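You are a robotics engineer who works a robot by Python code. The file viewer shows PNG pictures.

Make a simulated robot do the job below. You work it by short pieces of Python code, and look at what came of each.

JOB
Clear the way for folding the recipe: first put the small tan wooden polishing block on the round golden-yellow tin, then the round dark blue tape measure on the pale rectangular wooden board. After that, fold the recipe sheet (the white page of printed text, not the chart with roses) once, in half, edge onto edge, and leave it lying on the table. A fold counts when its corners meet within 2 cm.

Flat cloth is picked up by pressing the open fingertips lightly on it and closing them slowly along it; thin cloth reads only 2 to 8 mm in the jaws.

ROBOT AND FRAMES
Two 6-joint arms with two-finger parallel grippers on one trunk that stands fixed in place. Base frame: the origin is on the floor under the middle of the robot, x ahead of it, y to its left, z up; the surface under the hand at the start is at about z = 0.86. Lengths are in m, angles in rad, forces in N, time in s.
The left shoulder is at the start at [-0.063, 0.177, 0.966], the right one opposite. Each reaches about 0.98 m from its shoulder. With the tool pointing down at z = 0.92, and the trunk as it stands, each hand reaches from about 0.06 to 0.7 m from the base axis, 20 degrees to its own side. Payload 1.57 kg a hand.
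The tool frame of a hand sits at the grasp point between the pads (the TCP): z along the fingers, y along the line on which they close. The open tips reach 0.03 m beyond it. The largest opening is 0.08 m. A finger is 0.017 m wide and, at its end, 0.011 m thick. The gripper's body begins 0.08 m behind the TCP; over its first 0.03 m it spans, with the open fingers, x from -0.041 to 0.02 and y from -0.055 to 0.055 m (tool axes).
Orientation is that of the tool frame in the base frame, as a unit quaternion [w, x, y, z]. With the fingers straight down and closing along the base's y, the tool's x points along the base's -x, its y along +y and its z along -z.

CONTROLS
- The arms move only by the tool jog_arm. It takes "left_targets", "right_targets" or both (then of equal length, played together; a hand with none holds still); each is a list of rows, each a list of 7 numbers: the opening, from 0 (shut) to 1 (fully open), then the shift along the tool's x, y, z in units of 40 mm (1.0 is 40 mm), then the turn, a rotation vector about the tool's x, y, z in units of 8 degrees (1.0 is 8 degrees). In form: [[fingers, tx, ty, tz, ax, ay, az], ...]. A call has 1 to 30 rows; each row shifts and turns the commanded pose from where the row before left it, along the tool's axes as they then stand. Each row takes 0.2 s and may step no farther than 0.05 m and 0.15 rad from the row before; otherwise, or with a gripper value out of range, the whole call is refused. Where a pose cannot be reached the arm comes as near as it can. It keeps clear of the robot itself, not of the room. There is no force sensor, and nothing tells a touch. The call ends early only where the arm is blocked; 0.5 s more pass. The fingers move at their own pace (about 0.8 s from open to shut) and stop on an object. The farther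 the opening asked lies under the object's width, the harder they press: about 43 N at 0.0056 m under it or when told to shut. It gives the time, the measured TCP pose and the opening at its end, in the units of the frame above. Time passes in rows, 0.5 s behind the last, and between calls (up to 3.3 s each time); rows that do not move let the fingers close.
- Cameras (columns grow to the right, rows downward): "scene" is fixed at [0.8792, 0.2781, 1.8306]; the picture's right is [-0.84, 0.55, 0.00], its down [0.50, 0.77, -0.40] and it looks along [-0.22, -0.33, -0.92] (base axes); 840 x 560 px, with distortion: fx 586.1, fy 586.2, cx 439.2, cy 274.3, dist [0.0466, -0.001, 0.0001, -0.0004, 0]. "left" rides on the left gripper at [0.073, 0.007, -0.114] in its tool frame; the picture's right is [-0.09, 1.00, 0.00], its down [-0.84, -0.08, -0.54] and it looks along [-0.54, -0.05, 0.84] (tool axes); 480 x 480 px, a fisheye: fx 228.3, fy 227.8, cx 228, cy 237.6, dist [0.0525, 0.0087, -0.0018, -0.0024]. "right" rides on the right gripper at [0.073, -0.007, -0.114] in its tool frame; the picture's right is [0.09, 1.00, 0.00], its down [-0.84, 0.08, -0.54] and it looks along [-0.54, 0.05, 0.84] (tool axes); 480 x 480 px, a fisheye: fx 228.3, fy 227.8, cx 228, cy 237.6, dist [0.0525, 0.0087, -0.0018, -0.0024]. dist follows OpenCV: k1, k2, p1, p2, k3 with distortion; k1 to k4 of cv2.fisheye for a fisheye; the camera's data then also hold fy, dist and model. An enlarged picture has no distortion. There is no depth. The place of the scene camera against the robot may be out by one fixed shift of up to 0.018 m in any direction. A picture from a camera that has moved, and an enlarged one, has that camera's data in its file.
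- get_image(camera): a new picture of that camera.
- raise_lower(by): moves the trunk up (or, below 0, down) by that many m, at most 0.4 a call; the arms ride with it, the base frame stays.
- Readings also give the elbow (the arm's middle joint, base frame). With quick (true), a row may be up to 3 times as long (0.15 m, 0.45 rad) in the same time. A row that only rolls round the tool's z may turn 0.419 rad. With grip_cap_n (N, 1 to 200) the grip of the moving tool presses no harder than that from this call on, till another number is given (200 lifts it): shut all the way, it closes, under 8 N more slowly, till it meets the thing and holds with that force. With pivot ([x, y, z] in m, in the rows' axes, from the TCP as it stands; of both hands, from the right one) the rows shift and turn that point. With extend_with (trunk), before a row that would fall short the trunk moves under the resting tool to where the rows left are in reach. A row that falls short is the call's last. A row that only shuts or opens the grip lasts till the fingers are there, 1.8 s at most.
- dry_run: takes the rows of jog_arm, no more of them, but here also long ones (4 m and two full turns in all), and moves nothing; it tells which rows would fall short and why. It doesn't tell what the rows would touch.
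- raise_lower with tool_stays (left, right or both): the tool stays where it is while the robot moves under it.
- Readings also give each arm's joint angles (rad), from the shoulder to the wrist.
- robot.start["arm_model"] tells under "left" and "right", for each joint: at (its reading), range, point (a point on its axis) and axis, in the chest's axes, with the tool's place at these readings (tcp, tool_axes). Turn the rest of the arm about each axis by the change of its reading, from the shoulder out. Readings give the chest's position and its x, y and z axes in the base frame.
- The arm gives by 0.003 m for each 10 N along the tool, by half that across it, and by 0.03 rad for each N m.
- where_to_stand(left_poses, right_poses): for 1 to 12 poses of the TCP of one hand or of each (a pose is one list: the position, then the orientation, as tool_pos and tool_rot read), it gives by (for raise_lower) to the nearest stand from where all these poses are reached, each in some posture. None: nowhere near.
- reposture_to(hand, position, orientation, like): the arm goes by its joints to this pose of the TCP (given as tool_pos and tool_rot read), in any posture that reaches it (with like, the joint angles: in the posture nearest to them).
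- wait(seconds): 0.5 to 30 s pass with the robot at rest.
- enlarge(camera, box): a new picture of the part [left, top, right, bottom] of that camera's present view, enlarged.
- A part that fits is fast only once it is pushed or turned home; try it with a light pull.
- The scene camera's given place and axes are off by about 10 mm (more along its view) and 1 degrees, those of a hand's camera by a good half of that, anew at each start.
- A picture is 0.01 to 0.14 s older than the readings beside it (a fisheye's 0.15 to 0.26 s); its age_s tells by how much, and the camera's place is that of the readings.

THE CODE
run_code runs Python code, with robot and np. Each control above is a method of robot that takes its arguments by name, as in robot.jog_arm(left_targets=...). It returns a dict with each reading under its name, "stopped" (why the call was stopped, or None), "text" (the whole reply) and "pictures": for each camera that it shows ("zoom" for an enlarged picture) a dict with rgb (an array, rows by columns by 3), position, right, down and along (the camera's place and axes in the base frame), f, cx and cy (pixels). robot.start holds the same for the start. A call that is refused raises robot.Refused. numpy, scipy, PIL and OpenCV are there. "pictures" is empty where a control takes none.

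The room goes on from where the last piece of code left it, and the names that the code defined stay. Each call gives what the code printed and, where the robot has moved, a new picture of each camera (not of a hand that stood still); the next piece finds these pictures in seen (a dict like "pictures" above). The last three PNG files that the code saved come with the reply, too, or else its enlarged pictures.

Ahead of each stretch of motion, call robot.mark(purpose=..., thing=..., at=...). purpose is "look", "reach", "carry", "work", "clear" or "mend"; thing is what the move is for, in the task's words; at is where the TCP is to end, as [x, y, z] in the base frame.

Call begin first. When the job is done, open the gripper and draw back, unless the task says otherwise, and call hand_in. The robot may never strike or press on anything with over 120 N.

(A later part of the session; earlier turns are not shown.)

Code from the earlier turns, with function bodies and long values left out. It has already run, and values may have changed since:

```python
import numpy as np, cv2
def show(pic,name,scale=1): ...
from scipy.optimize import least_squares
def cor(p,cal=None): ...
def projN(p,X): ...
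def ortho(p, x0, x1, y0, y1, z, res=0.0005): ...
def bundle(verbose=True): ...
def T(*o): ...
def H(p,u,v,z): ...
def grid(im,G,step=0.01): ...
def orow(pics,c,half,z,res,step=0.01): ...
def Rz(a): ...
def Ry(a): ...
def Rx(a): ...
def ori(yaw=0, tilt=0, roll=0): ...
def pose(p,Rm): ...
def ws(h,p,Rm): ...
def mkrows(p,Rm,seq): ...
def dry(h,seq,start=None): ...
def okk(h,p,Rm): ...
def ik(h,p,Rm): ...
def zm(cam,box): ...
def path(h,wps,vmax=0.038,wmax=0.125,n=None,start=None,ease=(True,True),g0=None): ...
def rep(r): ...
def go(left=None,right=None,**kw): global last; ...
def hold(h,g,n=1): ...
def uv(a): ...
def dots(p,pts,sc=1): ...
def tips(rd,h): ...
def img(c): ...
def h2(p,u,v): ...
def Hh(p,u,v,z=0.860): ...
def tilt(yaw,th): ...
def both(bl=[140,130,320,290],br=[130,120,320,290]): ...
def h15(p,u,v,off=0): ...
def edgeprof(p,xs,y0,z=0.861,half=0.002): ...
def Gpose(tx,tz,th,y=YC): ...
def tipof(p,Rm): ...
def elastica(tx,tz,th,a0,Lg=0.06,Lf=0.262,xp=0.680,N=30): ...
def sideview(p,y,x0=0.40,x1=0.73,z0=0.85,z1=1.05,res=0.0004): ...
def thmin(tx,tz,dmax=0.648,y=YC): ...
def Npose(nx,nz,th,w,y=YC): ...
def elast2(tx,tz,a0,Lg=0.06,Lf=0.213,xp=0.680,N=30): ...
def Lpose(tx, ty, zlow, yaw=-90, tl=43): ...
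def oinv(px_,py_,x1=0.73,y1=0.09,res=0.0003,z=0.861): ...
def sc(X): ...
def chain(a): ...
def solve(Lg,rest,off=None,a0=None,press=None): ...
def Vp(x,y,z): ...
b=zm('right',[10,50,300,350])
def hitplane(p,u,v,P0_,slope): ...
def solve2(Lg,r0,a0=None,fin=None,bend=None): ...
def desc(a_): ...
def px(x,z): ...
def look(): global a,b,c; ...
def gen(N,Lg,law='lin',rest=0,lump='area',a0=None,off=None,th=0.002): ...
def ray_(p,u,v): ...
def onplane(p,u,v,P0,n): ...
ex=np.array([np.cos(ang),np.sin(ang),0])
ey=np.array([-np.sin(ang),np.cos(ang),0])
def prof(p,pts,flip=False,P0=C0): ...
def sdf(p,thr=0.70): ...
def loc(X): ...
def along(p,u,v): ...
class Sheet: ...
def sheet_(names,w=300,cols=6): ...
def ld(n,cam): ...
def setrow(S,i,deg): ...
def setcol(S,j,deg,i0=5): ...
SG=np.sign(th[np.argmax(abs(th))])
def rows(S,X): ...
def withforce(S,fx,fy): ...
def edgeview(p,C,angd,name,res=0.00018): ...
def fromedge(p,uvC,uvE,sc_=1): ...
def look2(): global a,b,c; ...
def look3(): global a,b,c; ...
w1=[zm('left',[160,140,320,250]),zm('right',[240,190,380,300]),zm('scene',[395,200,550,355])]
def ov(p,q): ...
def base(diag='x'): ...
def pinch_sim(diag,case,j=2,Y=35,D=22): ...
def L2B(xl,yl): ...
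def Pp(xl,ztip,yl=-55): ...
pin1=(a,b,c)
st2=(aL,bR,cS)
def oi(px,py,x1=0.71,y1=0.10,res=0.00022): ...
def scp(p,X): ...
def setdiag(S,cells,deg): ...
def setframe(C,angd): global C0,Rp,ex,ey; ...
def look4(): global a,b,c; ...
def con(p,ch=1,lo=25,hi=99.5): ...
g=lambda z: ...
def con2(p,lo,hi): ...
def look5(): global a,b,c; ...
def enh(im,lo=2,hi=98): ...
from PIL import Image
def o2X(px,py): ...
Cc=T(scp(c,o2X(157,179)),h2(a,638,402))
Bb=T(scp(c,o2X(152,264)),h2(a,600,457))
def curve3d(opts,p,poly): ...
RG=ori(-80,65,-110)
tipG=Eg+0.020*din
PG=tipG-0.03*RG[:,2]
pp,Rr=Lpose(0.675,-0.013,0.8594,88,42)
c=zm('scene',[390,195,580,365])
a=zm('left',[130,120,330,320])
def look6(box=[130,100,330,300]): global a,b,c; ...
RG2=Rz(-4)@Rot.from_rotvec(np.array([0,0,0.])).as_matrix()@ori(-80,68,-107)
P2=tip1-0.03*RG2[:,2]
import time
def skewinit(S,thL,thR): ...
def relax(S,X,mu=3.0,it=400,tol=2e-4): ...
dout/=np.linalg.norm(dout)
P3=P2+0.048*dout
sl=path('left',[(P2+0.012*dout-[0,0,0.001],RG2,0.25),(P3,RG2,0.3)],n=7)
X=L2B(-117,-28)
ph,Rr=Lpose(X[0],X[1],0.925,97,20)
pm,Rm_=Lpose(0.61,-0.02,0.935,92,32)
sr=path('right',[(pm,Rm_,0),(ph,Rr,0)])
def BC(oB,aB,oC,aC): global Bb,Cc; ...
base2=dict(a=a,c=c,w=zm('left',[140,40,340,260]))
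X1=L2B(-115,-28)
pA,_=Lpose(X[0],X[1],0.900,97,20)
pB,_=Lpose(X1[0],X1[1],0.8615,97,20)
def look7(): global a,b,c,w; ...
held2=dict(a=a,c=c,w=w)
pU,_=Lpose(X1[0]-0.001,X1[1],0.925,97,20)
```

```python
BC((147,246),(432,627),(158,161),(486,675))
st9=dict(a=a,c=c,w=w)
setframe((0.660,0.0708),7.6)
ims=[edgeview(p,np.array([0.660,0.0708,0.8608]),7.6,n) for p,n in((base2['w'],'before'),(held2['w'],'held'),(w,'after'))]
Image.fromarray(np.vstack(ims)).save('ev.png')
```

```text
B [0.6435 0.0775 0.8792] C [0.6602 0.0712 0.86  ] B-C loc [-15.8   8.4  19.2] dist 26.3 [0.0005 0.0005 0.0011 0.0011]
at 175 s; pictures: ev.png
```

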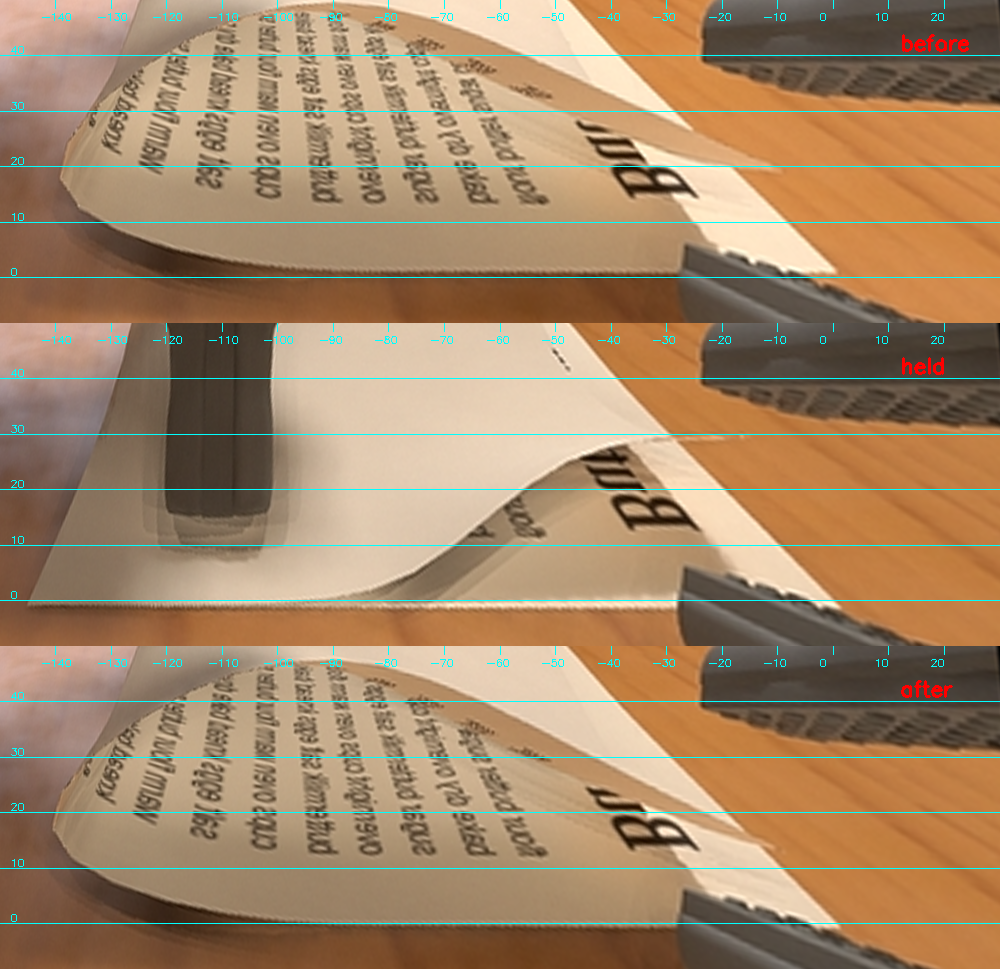

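```python
def desc_(v):
    if isinstance(v,dict) and 'rgb' in v: return 'pic %s %s pos %s'%(v.get('cam'),v['rgb'].shape,np.round(v['position'],3))
    if isinstance(v,dict): return {k:desc_(x) for k,x in v.items()}
    if isinstance(v,(tuple,list)) and len(v)<6: return [desc_(x) for x in v]
    return type(v).__name__
for k in ['a_held','a_free','p317','p332','p349','pre','held','w0','w1','base','p5','p6','pin1','an1','aL','st2','aL2','prs','st3','st4','st5','st6','st7','st8','b_free','bR','rz2']:
    print(k,desc_(globals()[k]))
```

```text
a_held pic left (480, 480, 3) pos [0.518 0.139 0.92 ]
Traceback (most recent call last):
  File "code155", line 7, in <module>
    print(k,desc_(globals()[k]))
                  ~~~~~~~~~^^^
KeyError: 'a_free'
at 175 s; pictures: none, as the robot has not moved
```

```python
for k in ['p317','p332','p349','pre','held','w0','w1','base','p5','p6','pin1','an1','aL','st2','aL2','prs','st3','st4','st5','st6','st7','st8','b_free','bR','rz2','cS','cS2']:
    if k in globals(): print(k,desc_(globals()[k]))
```

```text
p317 pic left (480, 480, 3) pos [0.558 0.179 0.962]
p332 pic left (480, 480, 3) pos [0.558 0.134 0.969]
p349 pic left (480, 480, 3) pos [0.6   0.245 0.992]
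pre ['pic left (480, 480, 3) pos [0.607 0.262 0.994]', 'pic right (480, 480, 3) pos [ 0.658 -0.229  1.011]', 'pic scene (564, 840, 3) pos [0.879 0.278 1.831]']
held ['pic left (480, 480, 3) pos [0.607 0.261 0.994]', 'pic right (480, 480, 3) pos [ 0.658 -0.22   1.01 ]', 'pic scene (564, 840, 3) pos [0.879 0.278 1.831]']
w0 ['pic left (480, 480, 3) pos [0.607 0.261 0.994]', 'pic right (480, 480, 3) pos [ 0.657 -0.236  1.012]', 'pic scene (564, 840, 3) pos [0.879 0.278 1.831]']
w1 ['pic left (480, 480, 3) pos [0.607 0.261 0.994]', 'pic right (480, 480, 3) pos [ 0.657 -0.236  1.012]', 'pic scene (564, 840, 3) pos [0.879 0.278 1.831]']
base function
p5 int
p6 int
pin1 ['pic left (480, 480, 3) pos [0.607 0.262 0.993]', 'pic right (480, 480, 3) pos [ 0.565 -0.067  1.006]', 'pic scene (564, 840, 3) pos [0.879 0.278 1.831]']
an1 float
aL pic left (480, 480, 3) pos [0.607 0.262 0.993]
st2 ['pic left (480, 480, 3) pos [0.607 0.262 0.993]', 'pic right (480, 480, 3) pos [ 0.583 -0.066  1.06 ]', 'pic scene (564, 840, 3) pos [0.879 0.278 1.831]']
aL2 pic left (480, 480, 3) pos [0.607 0.262 0.993]
prs ['pic left (480, 480, 3) pos [0.607 0.262 0.993]', 'pic right (480, 480, 3) pos [ 0.591 -0.071  1.008]', 'pic scene (564, 840, 3) pos [0.879 0.278 1.831]']
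st3 ['pic left (480, 480, 3) pos [0.619 0.253 0.945]', 'pic right (480, 480, 3) pos [ 0.672 -0.159  0.948]', 'pic scene (564, 840, 3) pos [0.879 0.278 1.831]']
st4 ['pic left (480, 480, 3) pos [0.614 0.219 0.927]', 'pic right (480, 480, 3) pos [ 0.676 -0.157  0.926]', 'pic scene (564, 840, 3) pos [0.879 0.278 1.831]']
st5 ['pic left (480, 480, 3) pos [0.62  0.209 0.927]', 'pic right (480, 480, 3) pos [ 0.676 -0.157  0.926]', 'pic scene (564, 840, 3) pos [0.879 0.278 1.831]']
st6 ['pic left (480, 480, 3) pos [0.621 0.205 0.922]', 'pic right (480, 480, 3) pos [ 0.664 -0.146  0.928]', 'pic scene (564, 840, 3) pos [0.879 0.278 1.831]']
st7 ['pic left (480, 480, 3) pos [0.621 0.205 0.922]', 'pic right (480, 480, 3) pos [ 0.678 -0.156  0.929]', 'pic scene (564, 840, 3) pos [0.879 0.278 1.831]']
st8 ['pic left (480, 480, 3) pos [0.528 0.16  0.944]', 'pic right (480, 480, 3) pos [ 0.678 -0.156  0.924]', 'pic scene (564, 840, 3) pos [0.879 0.278 1.831]']
b_free pic right (480, 480, 3) pos [ 0.599 -0.082  1.059]
bR pic right (480, 480, 3) pos [ 0.583 -0.066  1.06 ]
rz2 pic right (480, 480, 3) pos [ 0.565 -0.067  1.006]
cS pic scene (564, 840, 3) pos [0.879 0.278 1.831]
cS2 pic scene (564, 840, 3) pos [0.879 0.278 1.831]
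at 175 s; pictures: none, as the robot has not moved
```

```python
def tile(ps,name,sz=520):
    Image.fromarray(np.hstack([cv2.resize(p['rgb'].astype(np.uint8),(sz,sz)) for p in ps])).save(name)
tile([w1[0],pin1[0],st2[0]],'t1.png')
ims=[cv2.resize(np.asarray(grid(*ortho(p,0.48,0.70,-0.19,0.11,0.861,0.00025))['rgb'] if isinstance(grid(*ortho(p,0.48,0.70,-0.19,0.11,0.861,0.00025)),dict) else grid(*ortho(p,0.48,0.70,-0.19,0.11,0.861,0.00025))).astype(np.uint8),(600,440)) for p in (w1[2],pin1[2],st2[2])]
Image.fromarray(np.hstack(ims)).save('t2.png')
tile([w1[1],pin1[1],st2[1]],'t3.png')
```

```text
at 175 s; pictures: t1.png, t2.png, t3.png
```

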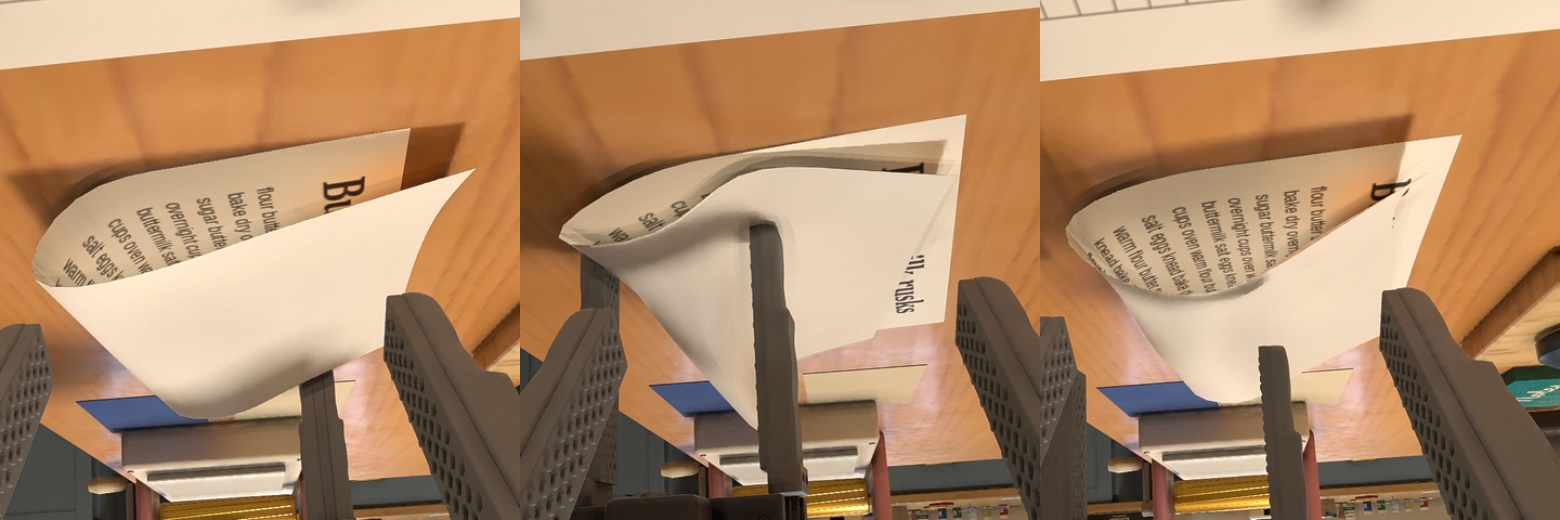

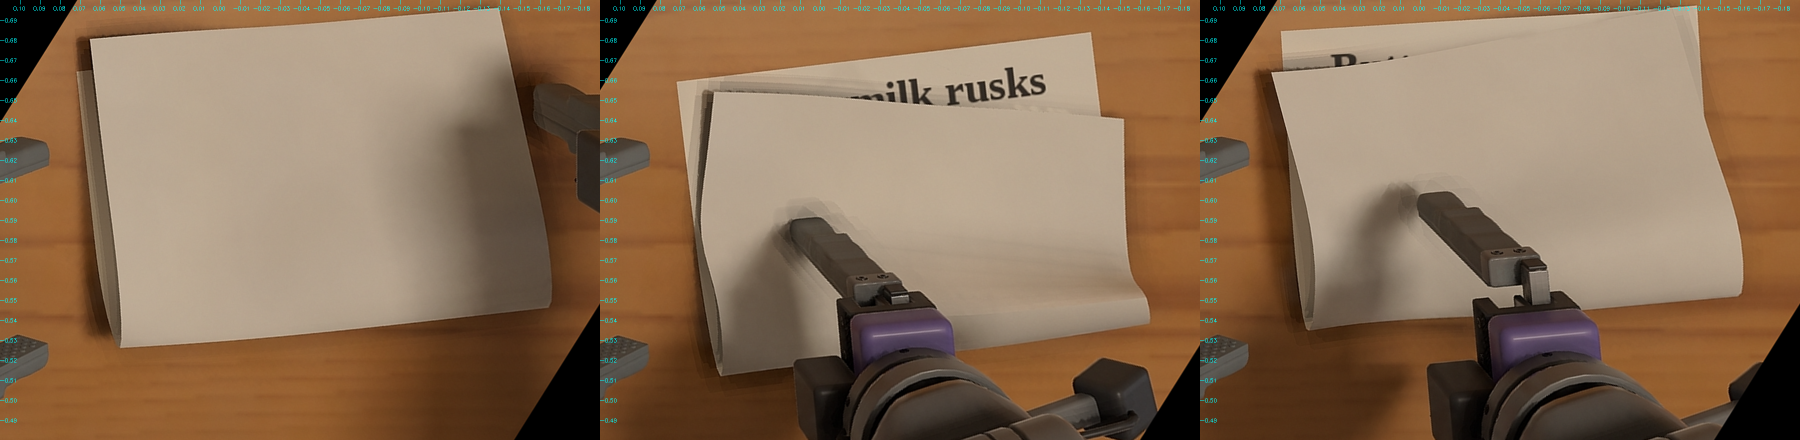

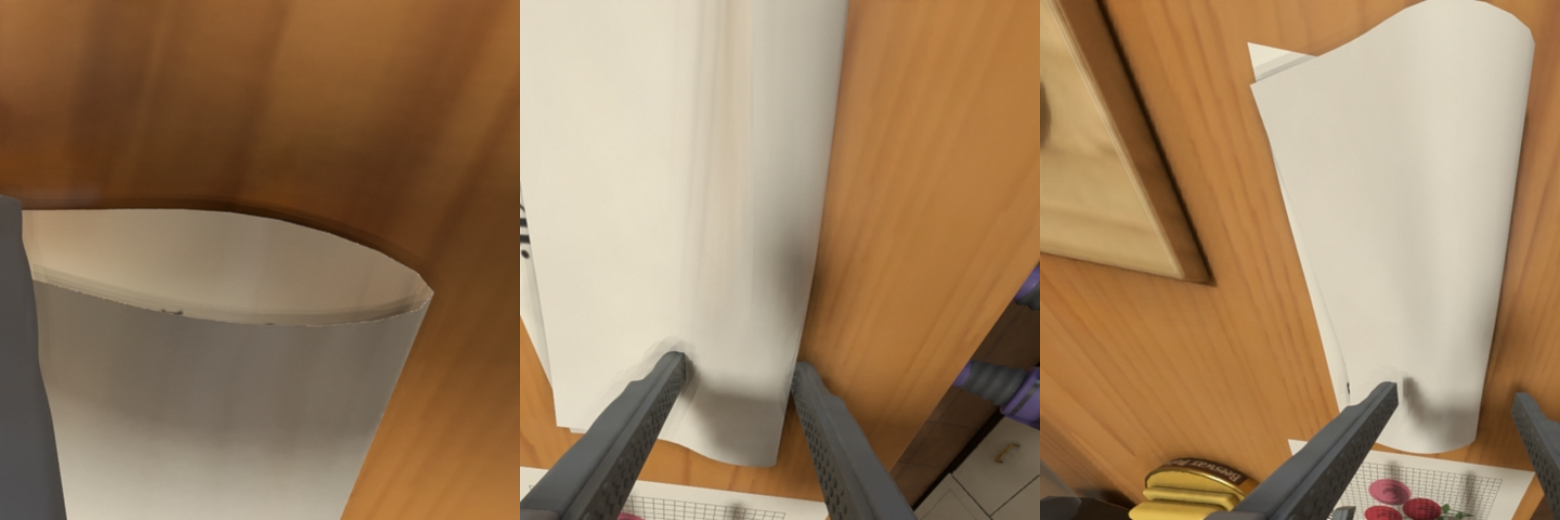

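```python
def edgeview2(p,C,angd,name,res=0.00016):
    an=np.radians(angd);e=np.array([np.cos(an),np.sin(an),0])
    xs=np.arange(-0.155,0.03,res);zs=np.arange(0.06,-0.006,-res)
    G=C+xs[None,:,None]*e+zs[:,None,None]*np.array([0,0,1.])
    u=projN(cor(p),G).astype(np.float32);im=cv2.remap(p['rgb'].astype(np.uint8),u[...,0],u[...,1],cv2.INTER_CUBIC)
    for x in np.arange(-0.15,0.03,0.01): j=int((x+0.155)/res);cv2.line(im,(j,0),(j,8),(0,255,255));cv2.putText(im,'%d'%round(x*1000),(j-14,20),0,0.35,(0,255,255))
    for z_ in np.arange(0,0.06,0.01): i=int((0.06-z_)/res);cv2.line(im,(0,i),(25,i),(0,255,255),1);cv2.putText(im,'%d'%round(z_*1000),(3,i-2),0,0.35,(0,255,255))
    cv2.putText(im,name,(1000,50),0,0.7,(255,0,0),2);return im
def onz(p,u,v,z=0.8608):
    o=cor(p);X=np.array([0.65,0.07,z])
    r=least_squares(lambda q:projN(o,np.array([q[0],q[1],z]))-[u,v],X[:2]);return np.array([*r.x,z])
k=480/520
C1_=onz(w1[0],409*k,128*k);C2_=onz(st2[0],(1461-1040)*k,135*k);print(C1_,C2_)
ims=[edgeview2(w1[0],C1_,4.0,'state1'),edgeview2(st2[0],C2_,3.5,'state2'),edgeview2(w,np.array([0.660,0.0708,0.8608]),7.6,'now')]
Image.fromarray(np.vstack(ims)).save('ev.png')
```

```text
[0.6626 0.0735 0.8608] [0.6828 0.0727 0.8608]
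at 175 s; pictures: ev.png
```

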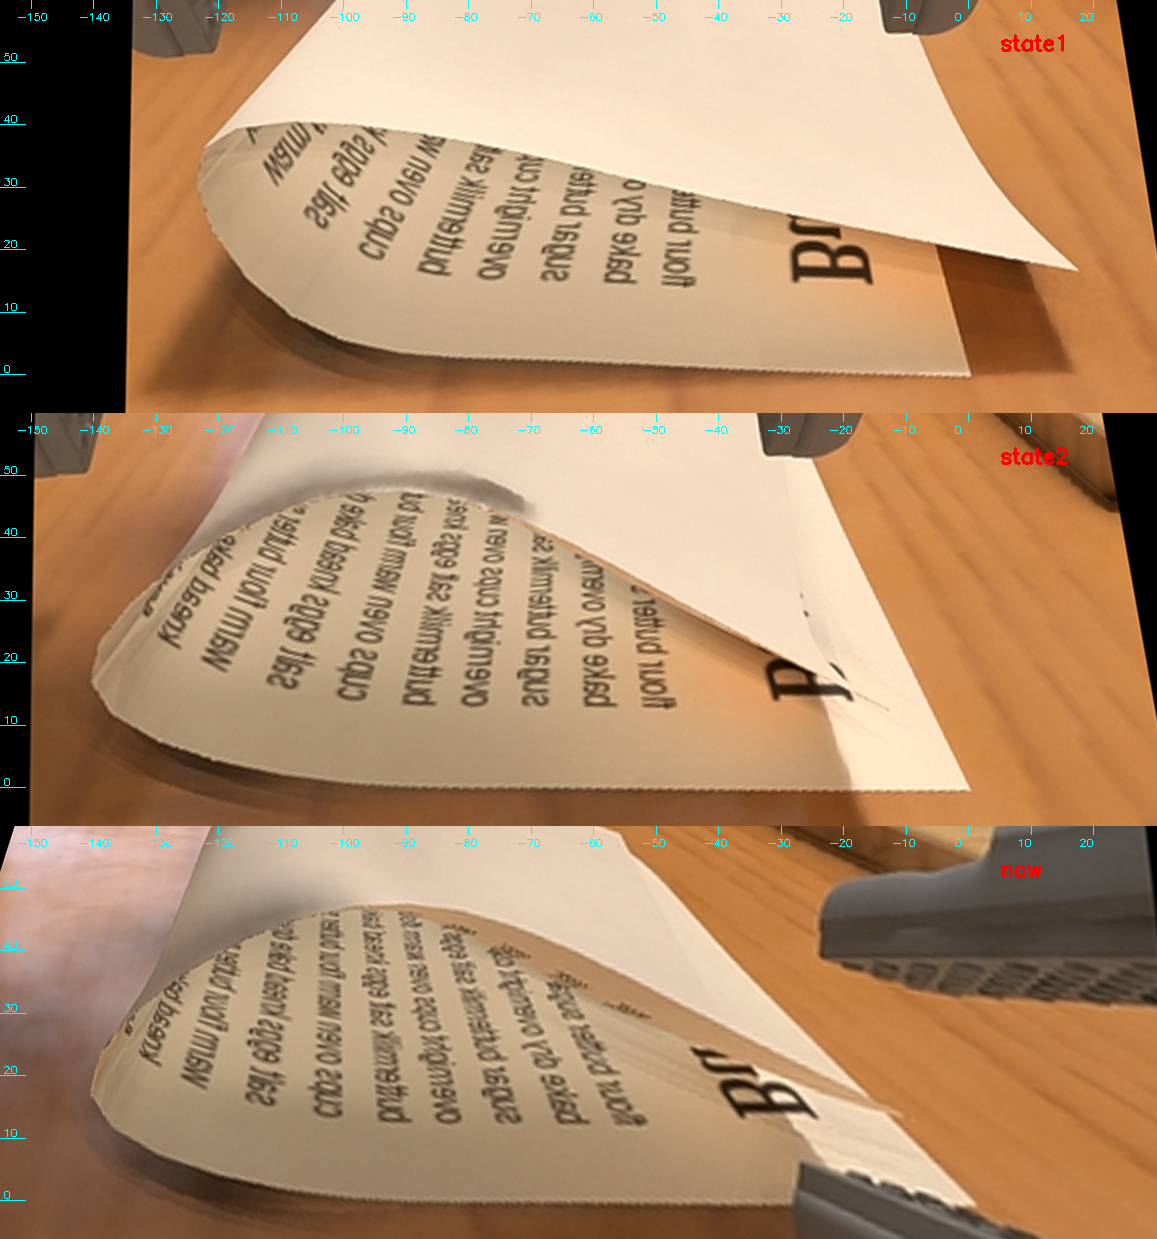

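```python
def edgeang(Y,j):
    d=np.diff(Y[:,j],axis=0);an=np.degrees(np.unwrap(np.arctan2(d[:,2],-d[:,0])));return np.round(np.diff(an))
def show_(S,X,E):
    Y=X.reshape(S.ni,S.nj,3)*S.h;e=Y[0,0]-Y[1,0];e/=np.linalg.norm(e);R=np.array([e,np.cross([0,0,1],e),[0,0,1]]);Y=(Y-Y[0,0]*[1,1,0])@R.T
    print('  E %.3f'%E,'B',np.round(Y[-1,0]-Y[0,0]),'A',np.round(Y[-1,-1]-Y[0,-1]),'L',edgeang(Y,0)[1:],'R',edgeang(Y,-1)[1:],'H',np.round(Y[...,2].max(0))[::3]);return Y
t0=time.time()
TH=([0,0,60,120,10,0,0],[0,0,22,107,43,27,0])
for diag in 'axy':
  for c_,s4 in ((50,0),(55,40),(60,70),(70,70)):
    S=Sheet(law='lin',diag=diag,c=c_,ks=2000);setrow(S,4,s4)
    print(diag,c_,s4)
    for tl_,tr_ in ((0,0),(1,1),(0,1),(1,0)):
        X,E=relax(S,skewinit(S,TH[tl_],TH[tr_]),mu=3,it=25);X,E=S.solve(X,3000);show_(S,X,E)
print(time.time()-t0)
```

```text
a 50 0
  E 43.291 B [-25. -46.   1.] A [-97. -33.   2.] L [ 1. 35. 95. 66. 17. -3.] R [ -0.  -0.  27. 111.  66.  17.] H [49. 42. 40.]
  E 43.291 B [-25. -46.   1.] A [-97. -33.   2.] L [ 1. 35. 95. 66. 17. -3.] R [ -0.  -0.  27. 111.  66.  17.] H [49. 42. 40.]
  E 43.291 B [-25. -46.   1.] A [-97. -33.   2.] L [ 1. 35. 95. 66. 17. -3.] R [ -0.  -0.  27. 111.  66.  17.] H [49. 42. 40.]
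  E 43.291 B [-25. -46.   1.] A [-97. -33.   2.] L [ 1. 35. 95. 66. 17. -3.] R [ -0.  -0.  27. 111.  66.  17.] H [49. 42. 40.]
a 55 40
  E 36.058 B [  6. -23.   1.] A [-26. -21.   1.] L [  3.  49. 122.  27.   1.  -8.] R [ -0.   1. 120.  61.  22.   1.] H [35. 35. 31.]
  E 36.058 B [  6. -23.   1.] A [-26. -21.   1.] L [  3.  49. 122.  27.   1.  -8.] R [ -0.   1. 120.  61.  22.   1.] H [35. 35. 31.]
  E 36.058 B [  6. -23.   1.] A [-26. -21.   1.] L [  3.  49. 122.  27.   1.  -8.] R [ -0.   1. 120.  61.  22.   1.] H [35. 35. 31.]
  E 36.058 B [  6. -23.   1.] A [-26. -21.   1.] L [  3.  49. 122.  27.   1.  -8.] R [ -0.   1. 120.  61.  22.   1.] H [35. 35. 31.]
a 60 70
  E 29.128 B [  4. -13.   1.] A [-14. -12.   1.] L [  2.  37. 136.  21.   0.  -6.] R [ -0.   1. 137.  44.  16.   0.] H [27. 28. 25.]
  E 29.128 B [  4. -13.   1.] A [-14. -12.   1.] L [  2.  37. 136.  21.   0.  -6.] R [ -0.   1. 137.  44.  16.   0.] H [27. 28. 25.]
  E 29.128 B [  4. -13.   1.] A [-14. -12.   1.] L [  2.  37. 136.  21.   0.  -6.] R [ -0.   1. 137.  44.  16.   0.] H [27. 28. 25.]
  E 29.128 B [  4. -13.   1.] A [-14. -12.   1.] L [  2.  37. 136.  21.   0.  -6.] R [ -0.   1. 137.  44.  16.   0.] H [27. 28. 25.]
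a 70 70
  E 39.658 B [  5. -16.   1.] A [-16. -14.   2.] L [  6.  40. 126.  23.   6.  -1.] R [ -1.   6. 131.  42.  20.   5.] H [35. 33. 29.]
  E 39.658 B [  5. -16.   1.] A [-16. -14.   2.] L [  6.  40. 126.  23.   6.  -1.] R [ -1.   6. 131.  42.  20.   5.] H [35. 33. 29.]
  E 39.658 B [  5. -16.   1.] A [-16. -14.   2.] L [  6.  40. 126.  23.   6.  -1.] R [ -1.   6. 131.  42.  20.   5.] H [35. 33. 29.]
  E 39.658 B [  5. -16.   1.] A [-16. -14.   2.] L [  6.  40. 126.  23.   6.  -1.] R [ -1.   6. 131.  42.  20.   5.] H [35. 33. 29.]
x 50 0
  E 47.226 B [-63.  -0.   1.] A [-63.   0.   1.] L [-0.  0. 75. 92. 45.  8.] R [-0.  0. 75. 92. 45.  8.] H [44. 42. 44.]
  E 47.226 B [-63.  -0.   1.] A [-63.   0.   1.] L [-0.  0. 75. 92. 45.  8.] R [-0.  0. 75. 92. 45.  8.] H [44. 42. 44.]
  E 47.226 B [-63.  -0.   1.] A [-63.   0.   1.] L [-0.  0. 75. 92. 45.  8.] R [-0.  0. 74. 92. 45.  8.] H [44. 42. 44.]
  E 47.226 B [-63.  -0.   1.] A [-63.   0.   1.] L [-0.  0. 75. 92. 45.  8.] R [-0.  0. 75. 92. 45.  8.] H [44. 42. 44.]
x 55 40
  E 38.319 B [-9. -0.  1.] A [-9.  0.  1.] L [  1.  23. 124.  39.  17.  -2.] R [  1.  23. 124.  39.  17.  -2.] H [35. 37. 35.]
  E 38.319 B [-9. -0.  1.] A [-9.  0.  1.] L [  1.  23. 124.  39.  17.  -2.] R [  1.  23. 124.  39.  17.  -2.] H [35. 37. 35.]
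  E 38.319 B [-9. -0.  1.] A [-9.  0.  1.] L [  1.  23. 124.  39.  17.  -2.] R [  1.  23. 124.  39.  17.  -2.] H [35. 37. 35.]
  E 38.319 B [-9. -0.  1.] A [-9.  0.  1.] L [  1.  23. 124.  39.  17.  -2.] R [  1.  23. 124.  39.  17.  -2.] H [35. 37. 35.]
x 60 70
  E 30.475 B [-5. -0.  1.] A [-5.  0.  1.] L [  1.  18. 138.  28.  13.  -2.] R [  1.  18. 138.  28.  13.  -2.] H [27. 29. 27.]
  E 30.475 B [-5. -0.  1.] A [-5.  0.  1.] L [  1.  18. 138.  28.  13.  -2.] R [  1.  18. 138.  28.  13.  -2.] H [27. 29. 27.]
  E 30.475 B [-5. -0.  1.] A [-5.  0.  1.] L [  1.  18. 138.  28.  13.  -2.] R [  1.  18. 138.  28.  13.  -2.] H [27. 29. 27.]
  E 30.475 B [-5. -0.  1.] A [-5.  0.  1.] L [  1.  18. 138.  28.  13.  -2.] R [  1.  18. 138.  28.  13.  -2.] H [27. 29. 27.]
x 70 70
  E 41.014 B [-6. -0.  1.] A [-6.  0.  1.] L [  3.  22. 131.  28.  19.   2.] R [  3.  22. 131.  28.  19.   2.] H [32. 35. 32.]
  E 41.014 B [-6. -0.  1.] A [-6.  0.  1.] L [  3.  22. 131.  28.  19.   2.] R [  3.  22. 131.  28.  19.   2.] H [32. 35. 32.]
  E 41.014 B [-6. -0.  1.] A [-6.  0.  1.] L [  3.  22. 131.  28.  19.   2.] R [  3.  22. 131.  28.  19.   2.] H [32. 35. 32.]
  E 41.014 B [-6. -0.  1.] A [-6.  0.  1.] L [  3.  22. 131.  28.  19.   2.] R [  3.  22. 131.  28.  19.   2.] H [32. 35. 32.]
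y 50 0
  E 47.270 B [-62.  -0.   1.] A [-62.   0.   1.] L [-0.  2. 72. 97. 36. 15.] R [-0.  2. 72. 97. 36. 15.] H [42. 44. 42.]
  E 47.270 B [-62.  -0.   1.] A [-62.   0.   1.] L [-0.  2. 72. 97. 36. 15.] R [-0.  2. 72. 97. 36. 15.] H [42. 44. 42.]
  E 47.270 B [-62.  -0.   1.] A [-62.   0.   1.] L [-0.  2. 72. 97. 36. 15.] R [-0.  2. 72. 97. 36. 15.] H [42. 44. 42.]
  E 47.270 B [-62.  -0.   1.] A [-62.   0.   1.] L [-0.  2. 72. 97. 36. 15.] R [-0.  2. 72. 97. 36. 15.] H [42. 44. 42.]
y 55 40
  E 38.285 B [-9. -0.  1.] A [-9.  0.  1.] L [ -0.  27. 119.  47.  10.  -1.] R [ -0.  27. 119.  47.  10.  -1.] H [37. 35. 37.]
  E 38.285 B [-9. -0.  1.] A [-9.  0.  1.] L [ -0.  27. 119.  47.  10.  -1.] R [ -0.  27. 119.  47.  10.  -1.] H [37. 35. 37.]
  E 38.285 B [-9. -0.  1.] A [-9.  0.  1.] L [ -0.  27. 119.  47.  10.  -1.] R [ -0.  27. 119.  47.  10.  -1.] H [37. 35. 37.]
  E 38.285 B [-9. -0.  1.] A [-9.  0.  1.] L [ -0.  27. 119.  47.  10.  -1.] R [ -0.  27. 119.  47.  10.  -1.] H [37. 35. 37.]
y 60 70
  E 30.488 B [-5. -0.  1.] A [-5.  0.  1.] L [ -0.  22. 132.  36.   8.  -1.] R [ -0.  22. 132.  36.   8.  -1.] H [29. 28. 29.]
  E 30.488 B [-5. -0.  1.] A [-5.  0.  1.] L [ -0.  22. 132.  36.   8.  -1.] R [ -0.  22. 132.  36.   8.  -1.] H [29. 28. 29.]
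  E 30.488 B [-5. -0.  1.] A [-5.  0.  1.] L [ -0.  22. 132.  36.   8.  -1.] R [ -0.  22. 132.  36.   8.  -1.] H [29. 28. 29.]
  E 30.488 B [-5. -0.  1.] A [-5.  0.  1.] L [ -0.  22. 132.  36.   8.  -1.] R [ -0.  22. 132.  36.   8.  -1.] H [29. 28. 29.]
y 70 70
  E 41.060 B [-6. -0.  1.] A [-6.  0.  1.] L [  0.  28. 123.  37.  12.   4.] R [  0.  28. 123.  37.  12.   4.] H [35. 33. 35.]
  E 41.060 B [-6. -0.  1.] A [-6.  0.  1.] L [  0.  28. 123.  37.  12.   4.] R [  0.  28. 123.  37.  12.   4.] H [35. 33. 35.]
  E 41.060 B [-6. -0.  1.] A [-6.  0.  1.] L [  0.  28. 123.  37.  12.   4.] R [  0.  28. 123.  37.  12.   4.] H [35. 33. 35.]
  E 41.060 B [-6. -0.  1.] A [-6.  0.  1.] L [  0.  28. 123.  37.  12.   4.] R [  0.  28. 123.  37.  12.   4.] H [35. 33. 35.]
19.593695163726807
at 175 s; pictures: none, as the robot has not moved
```

```python
tile([pin1[0]],'t1.png',960)
C3_=onz(pin1[0],(966-520)*k,114*k);print(C3_)
Image.fromarray(edgeview2(pin1[0],C3_,7.0,'pinch')).save('ev.png')
```

```text
[0.6577 0.0744 0.8608]
at 175 s; pictures: t1.png, ev.png
```

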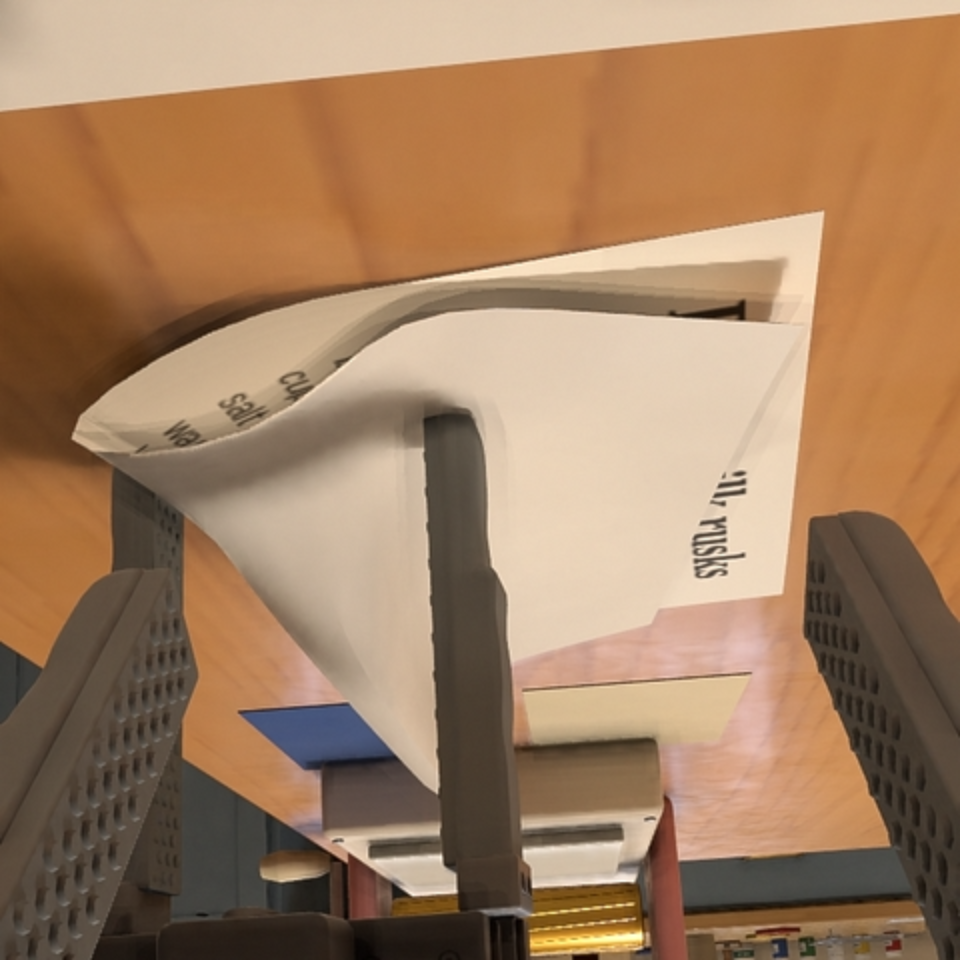

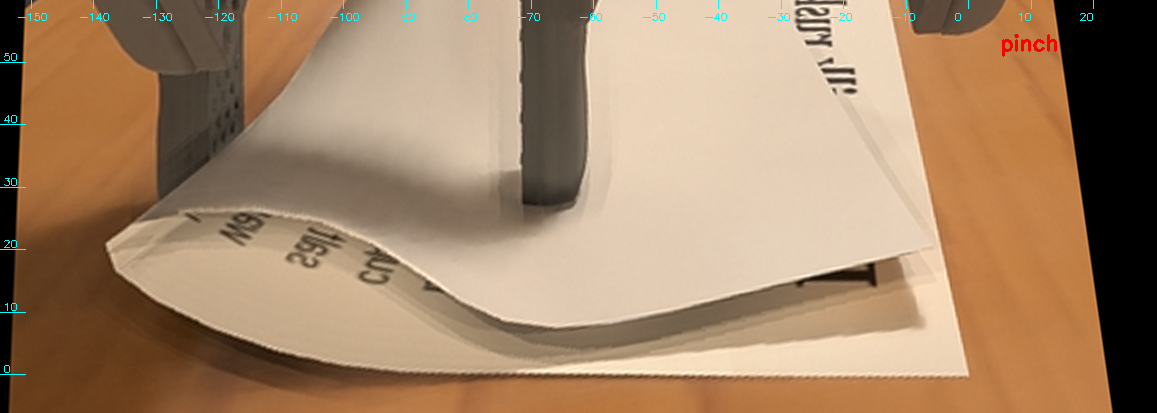

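```python
def stretch(im,lo,hi):
    g=cv2.GaussianBlur(im.astype(np.float32).mean(2),(0,0),3);g=np.clip((g-lo)/(hi-lo),0,1);return cv2.applyColorMap((g*255).astype(np.uint8),cv2.COLORMAP_TURBO)[...,::-1]
def oimg(p):
    o=ortho(p,0.48,0.70,-0.19,0.11,0.861,0.00025)[0]
    return o['rgb'] if isinstance(o,dict) else np.asarray(o)
ims=[cv2.resize(stretch(oimg(p),135,195),(800,587)) for p in (w1[2],c)]
Image.fromarray(np.hstack(ims)).save('t1.png')
bb=zm('right',[60,0,300,240]);show(bb,'b.png',2)
Image.fromarray(cv2.resize(stretch(bb['rgb'],150,240),(800,800))).save('t2.png')
```

```text
at 175 s; pictures: t1.png, b.png, t2.png
```

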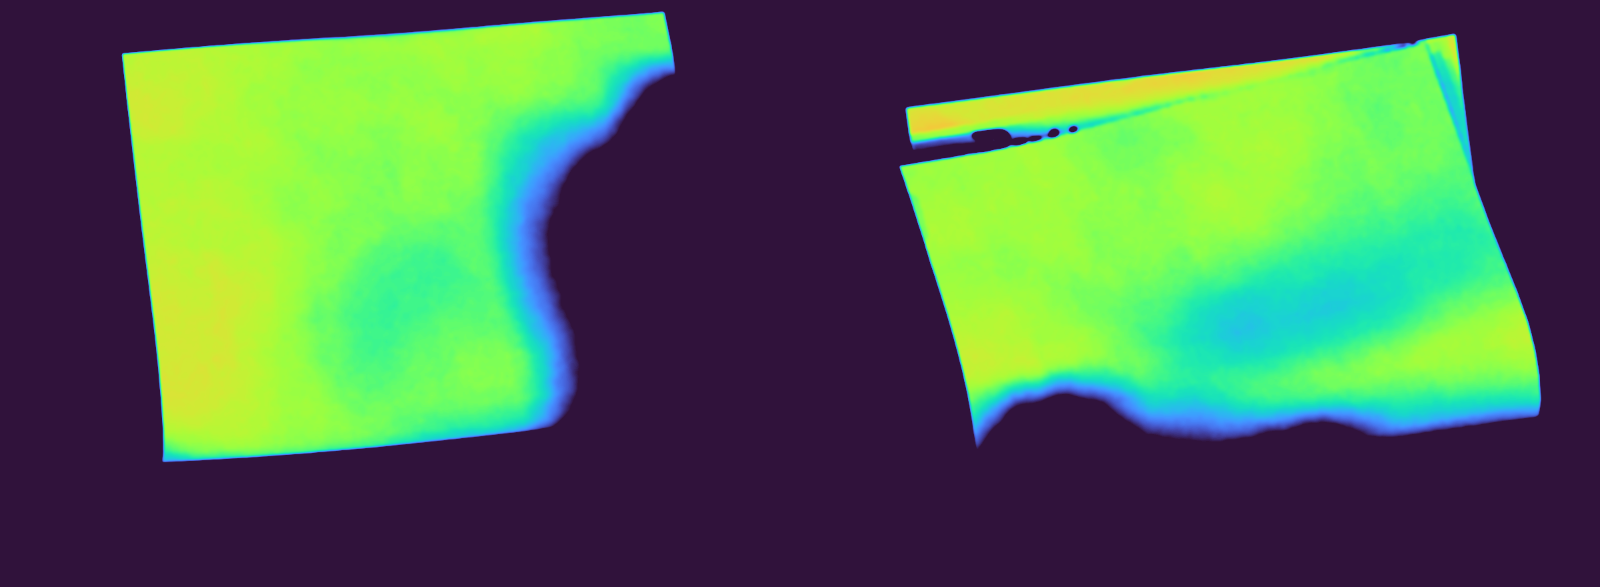

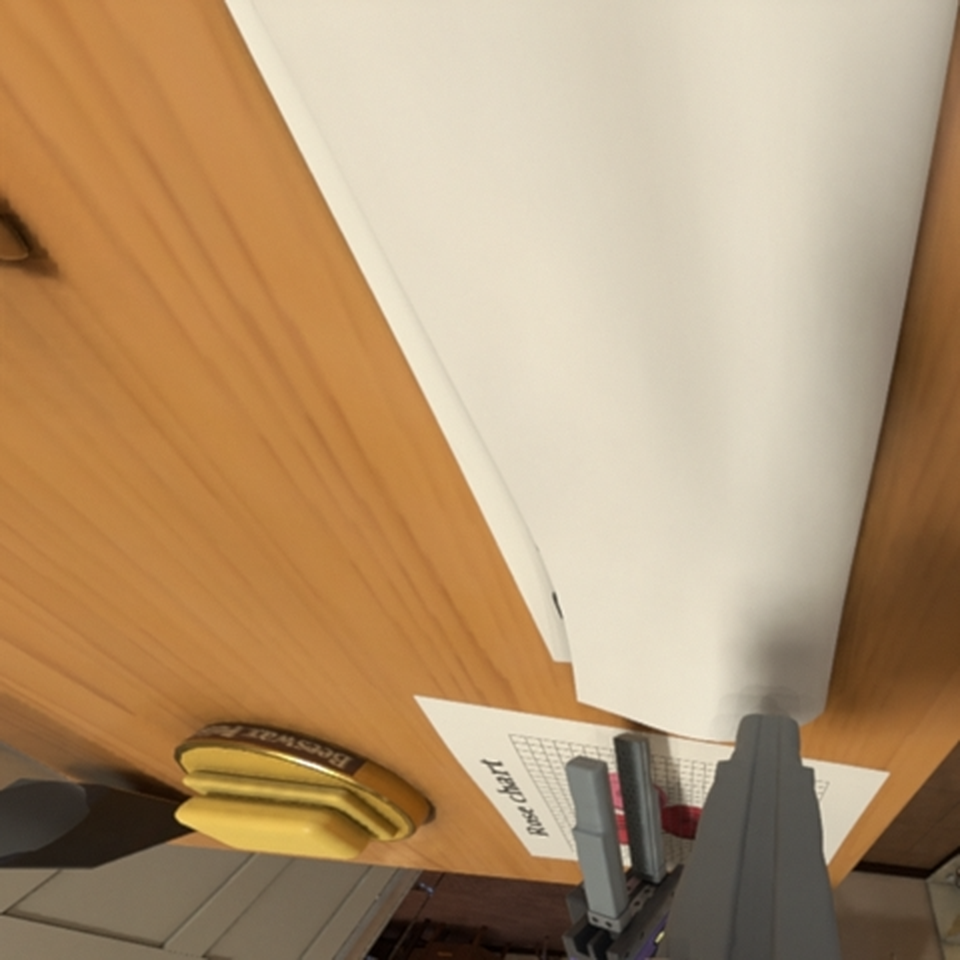

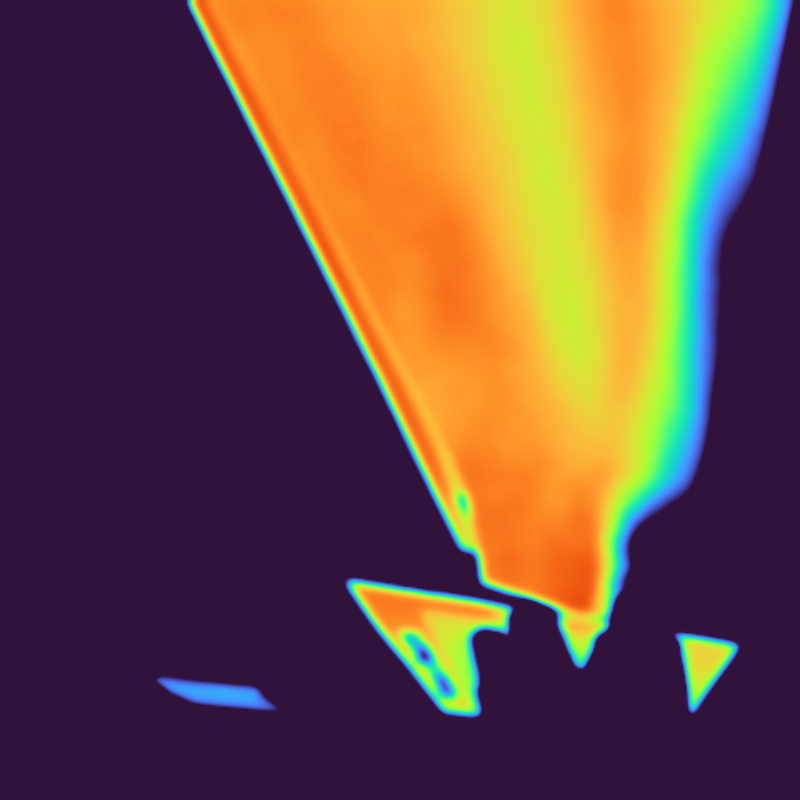

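```python
def setseg(S,i,js,deg,add=False):
    I=S.Hn[:,:2]//S.nj;J=S.Hn[:,:2]%S.nj;m=(I[:,0]==i)&(I[:,1]==i)&np.isin(J.min(1),js)
    S.th0[m]=np.radians(deg)*SG+(S.th0[m] if add else 0)
for diag in 'abxy':
    print(diag)
    S=base(diag);X,E=S.solve(S.init([0,0,60,112,20,3,0]),3000);show_(S,X,E)
    setseg(S,5,[2,3,4,5],35);X,E=S.solve(X,3000);show_(S,X,E)
    setseg(S,6,[1,2,3,4,5],-20);X,E=S.solve(X,3000);show_(S,X,E)
```

```text
a
  E 28.980 B [ 27. -16.   7.] A [  5. -14.   1.] L [  5.  77. 105.  10.  -1.  -2.] R [ -0.  47. 122.  25.   7.  -2.] H [39. 34. 34.]
  E 26.347 B [ 18. -17.   5.] A [ -6. -14.   1.] L [  2.  67. 109.  20.  -1.  -2.] R [ -0.  39. 110.  54.   1.  -5.] H [37. 40. 42.]
  E 26.733 B [ 22. -17.   6.] A [ -3. -15.   1.] L [  3.  71. 109.  18.  -9.  -2.] R [ -0.  42. 115.  56. -16.  -3.] H [37. 37. 39.]
b
  E 28.568 B [ 8. 12. 12.] A [24. 14.  1.] L [ -0.  49. 118.  22.   7.  -0.] R [  3.  77. 111.  10.  -3.  -6.] H [36. 34. 38.]
  E 26.723 B [ 3.  7. 11.] A [12.  9.  1.] L [ -0.  43. 115.  30.  11.  -0.] R [  1.  63. 104.  39.  -5.  -6.] H [39. 41. 41.]
  E 26.870 B [ 6.  7. 12.] A [14.  9.  1.] L [ -0.  45. 117.  30.   2.  -1.] R [  2.  68. 106.  42. -23.  -6.] H [37. 38. 38.]
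x
  E 29.340 B [16. -1.  9.] A [14.  0.  1.] L [  1.  61. 113.  15.   8.  -3.] R [  1.  60. 119.  15.   5.  -3.] H [36. 37. 33.]
  E 26.844 B [ 9. -4.  9.] A [ 2. -2.  1.] L [  1.  53. 112.  24.  11.  -3.] R [  0.  49. 108.  46.  -1.  -4.] H [39. 42. 42.]
  E 27.371 B [13. -4.  9.] A [ 6. -2.  1.] L [  1.  57. 114.  24.   1.  -3.] R [  1.  54. 112.  47. -18.  -3.] H [37. 40. 39.]
y
  E 29.089 B [17. -1.  9.] A [15.  0.  1.] L [  0.  64. 110.  20.  -0.   1.] R [  0.  64. 112.  22.   2.  -4.] H [37. 34. 36.]
  E 26.641 B [13. -6.  8.] A [ 2. -5.  1.] L [ -0.  59. 110.  26.   1.   1.] R [ -0.  52. 104.  50.  -2.  -6.] H [38. 40. 44.]
  E 26.794 B [16. -6.  9.] A [ 6. -4.  1.] L [  0.  62. 111.  25.  -5.  -0.] R [ -0.  57. 107.  52. -19.  -5.] H [37. 38. 41.]
at 175 s; pictures: none, as the robot has not moved
```

```python
LE=curve3d([(147,246),(165,300),(187,372),(215,450),(243,550)],a,[(432,627),(410,540),(385,440),(360,340),(338,260),(327,190),(333,120),(345,50)])
sc=seen['scene']
for u_,v_ in ((370,163),(443,128),(358,150)): print('machine',onz(sc,u_,v_,0.87).round(3))
def lowest(P,R): return min((P+R@np.array([x_,y_,z_]))[2] for x_ in(-0.041,0.02) for y_ in(-0.055,0.055) for z_ in(-0.08,-0.11))
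def L3(xl,yl,zl): X=L2B(xl,yl);return np.array([X[0],X[1],0.861+zl/1000])
RG=ori(-68,66,-108)
tipG=L3(-40,-14,25.5);PG=tipG-0.03*RG[:,2];print(PG,lowest(PG,RG),ik('left',PG,RG))
RE=ori(-80,74,-97);tipE=L3(10,-35,34);PE=tipE-0.03*RE[:,2];print(PE,lowest(PE,RE),ik('left',PE,RE))
X=L2B(-88,-201);pp,Rr=Lpose(X[0],X[1],0.8592,97.6,43);print(pp,ik('right',pp,Rr),'cam',pp+Rr@[0.073,-0.007,-0.114])
```

```text
(147, 246) [0.6431 0.0771 0.8792] loc [-15.8997   8.5155  18.2   ] 0.08
(165, 300) [0.6313 0.0739 0.8844] loc [-28.0826   6.8324  23.4   ] 0.23
(187, 372) [0.6157 0.0701 0.8914] loc [-44.0065   5.1254  30.4   ] 0.24
(215, 450) [0.5991 0.065  0.8988] loc [-61.1459   2.3002  37.8   ] 0.3
(243, 550) [0.5779 0.0603 0.9074] loc [-82.7357   0.4664  46.4   ] 0.24
Traceback (most recent call last):
  File "code163", line 3, in <module>
    for u_,v_ in ((370,163),(443,128),(358,150)): print('machine',onz(sc,u_,v_,0.87).round(3))
                                                                  ~~~^^^^^^^^^^^^^^^
  File "code158", line 10, in onz
    o=cor(p);X=np.array([0.65,0.07,z])
  File "code6", line 7, in cor
    c=(cal or CAL)[p['cam']]
                   ~^^^^^^^
KeyError: 'cam'
at 175 s; pictures: none, as the robot has not moved
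```

```python
sc=dict(seen['scene']);sc['cam']='scene'
scz=zm('scene',[300,60,480,240]);show(grid(*ortho(scz,0.45,0.72,-0.45,-0.18,0.861,0.0004)),'s.png')
def lowest(P,R): return min((P+R@np.array([x_,y_,z_]))[2] for x_ in(-0.041,0.02) for y_ in(-0.055,0.055) for z_ in(-0.08,-0.11))
def L3(xl,yl,zl): X=L2B(xl,yl);return np.array([X[0],X[1],0.861+zl/1000])
RG=ori(-68,66,-108)
tipG=L3(-40,-14,24.5);PG=tipG-0.03*RG[:,2];print(PG,lowest(PG,RG),ik('left',PG,RG))
RE=ori(-80,74,-97);tipE=L3(10,-35,34);PE=tipE-0.03*RE[:,2];print(PE,lowest(PE,RE),ik('left',PE,RE))
X=L2B(-88,-201);pp,Rr=Lpose(X[0],X[1],0.8592,97.6,43);print(X,pp,ik('right',pp,Rr),'cam',pp+Rr@[0.073,-0.007,-0.114])
```

```text
[0.6119 0.077  0.8977] 0.8708808519817124 [0.147 0.683 0.    2.063 1.202 1.292 0.261 0.509]
[0.6695 0.0658 0.9033] 0.8680417147028562 [ 0.141  0.996  0.     1.819  1.322  1.497 -0.023  0.605]
[ 0.5994 -0.1401] [ 0.6012 -0.1542  0.8869] [ 0.188  0.86   0.     1.678  0.738  1.67  -1.916  0.605] cam [ 0.6255 -0.2833  0.9205]
at 175 s; pictures: s.png
```

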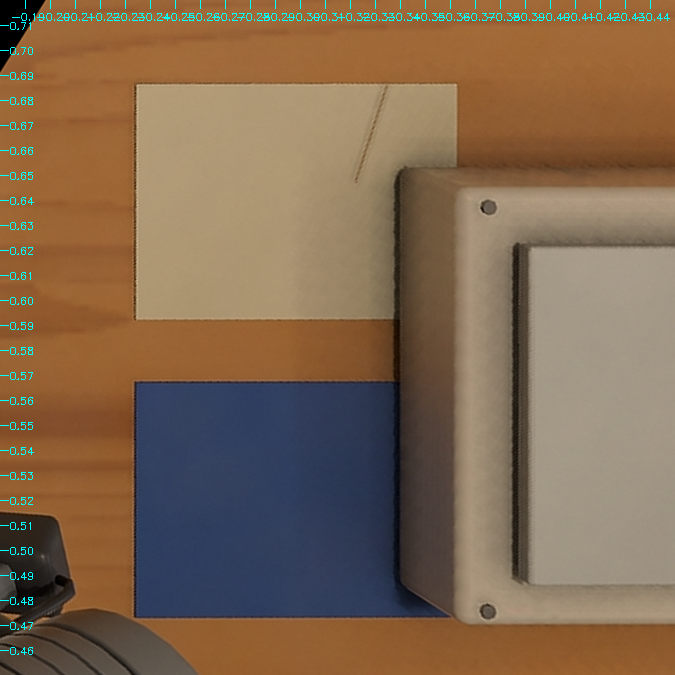

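```python
def RP_(yl,zl,xl=-88): X=L2B(xl,yl);return Lpose(X[0],X[1],zl,97.6,43)[0]
Xm=L2B(-100,-130);pm,Rm_=Lpose(Xm[0],Xm[1],0.940,97.3,33)
sr=path('right',[(pm,Rm_,0),(RP_(-228,0.925),Rr,0),(RP_(-226,0.885),Rr,0),(RP_(-207,0.869),Rr,0)],n=14,ease=(True,True))
sr+=path('right',[(RP_(-201,0.865),Rr,0),(pp,Rr,0)],n=4,start=sr[-1][:2])
PGc=PG-[0,0,0.001]
sl=hold('left',0.3,8)+path('left',[(PGc+[-0.004,0.028,0.007],RG,0.28),(PGc,RG,0.25)],n=9)
robot.mark(purpose='mend',thing='recipe sheet',at=PGc.tolist())
go(left=sl,right=sr)
def look8():
    global a,b,c,w
    c=zm('scene',[380,185,580,375]);show(grid(*ortho(c,0.50,0.72,-0.19,0.11,0.861,0.00025)),'s.png')
    w=zm('left',[140,40,340,260]);show(w,'w.png',2);b=zm('right',[90,70,330,310]);show(b,'b.png',2)
look8()
```

```text
left [0.6129 0.0771 0.8972] err mm [1.  0.1 0.5] rot deg [-0.13  0.05  0.14] w 0.0207
right [ 0.6016 -0.1533  0.8899] err mm [0.4 0.9 3. ] rot deg [-0.02  0.11 -0.15] w 0.0002
stopped: None clock 179.1 chest [-0.0934, -0.0007, 0.9709]
at 179 s; pictures: scene, right, left, s.png, w.png, b.png
```

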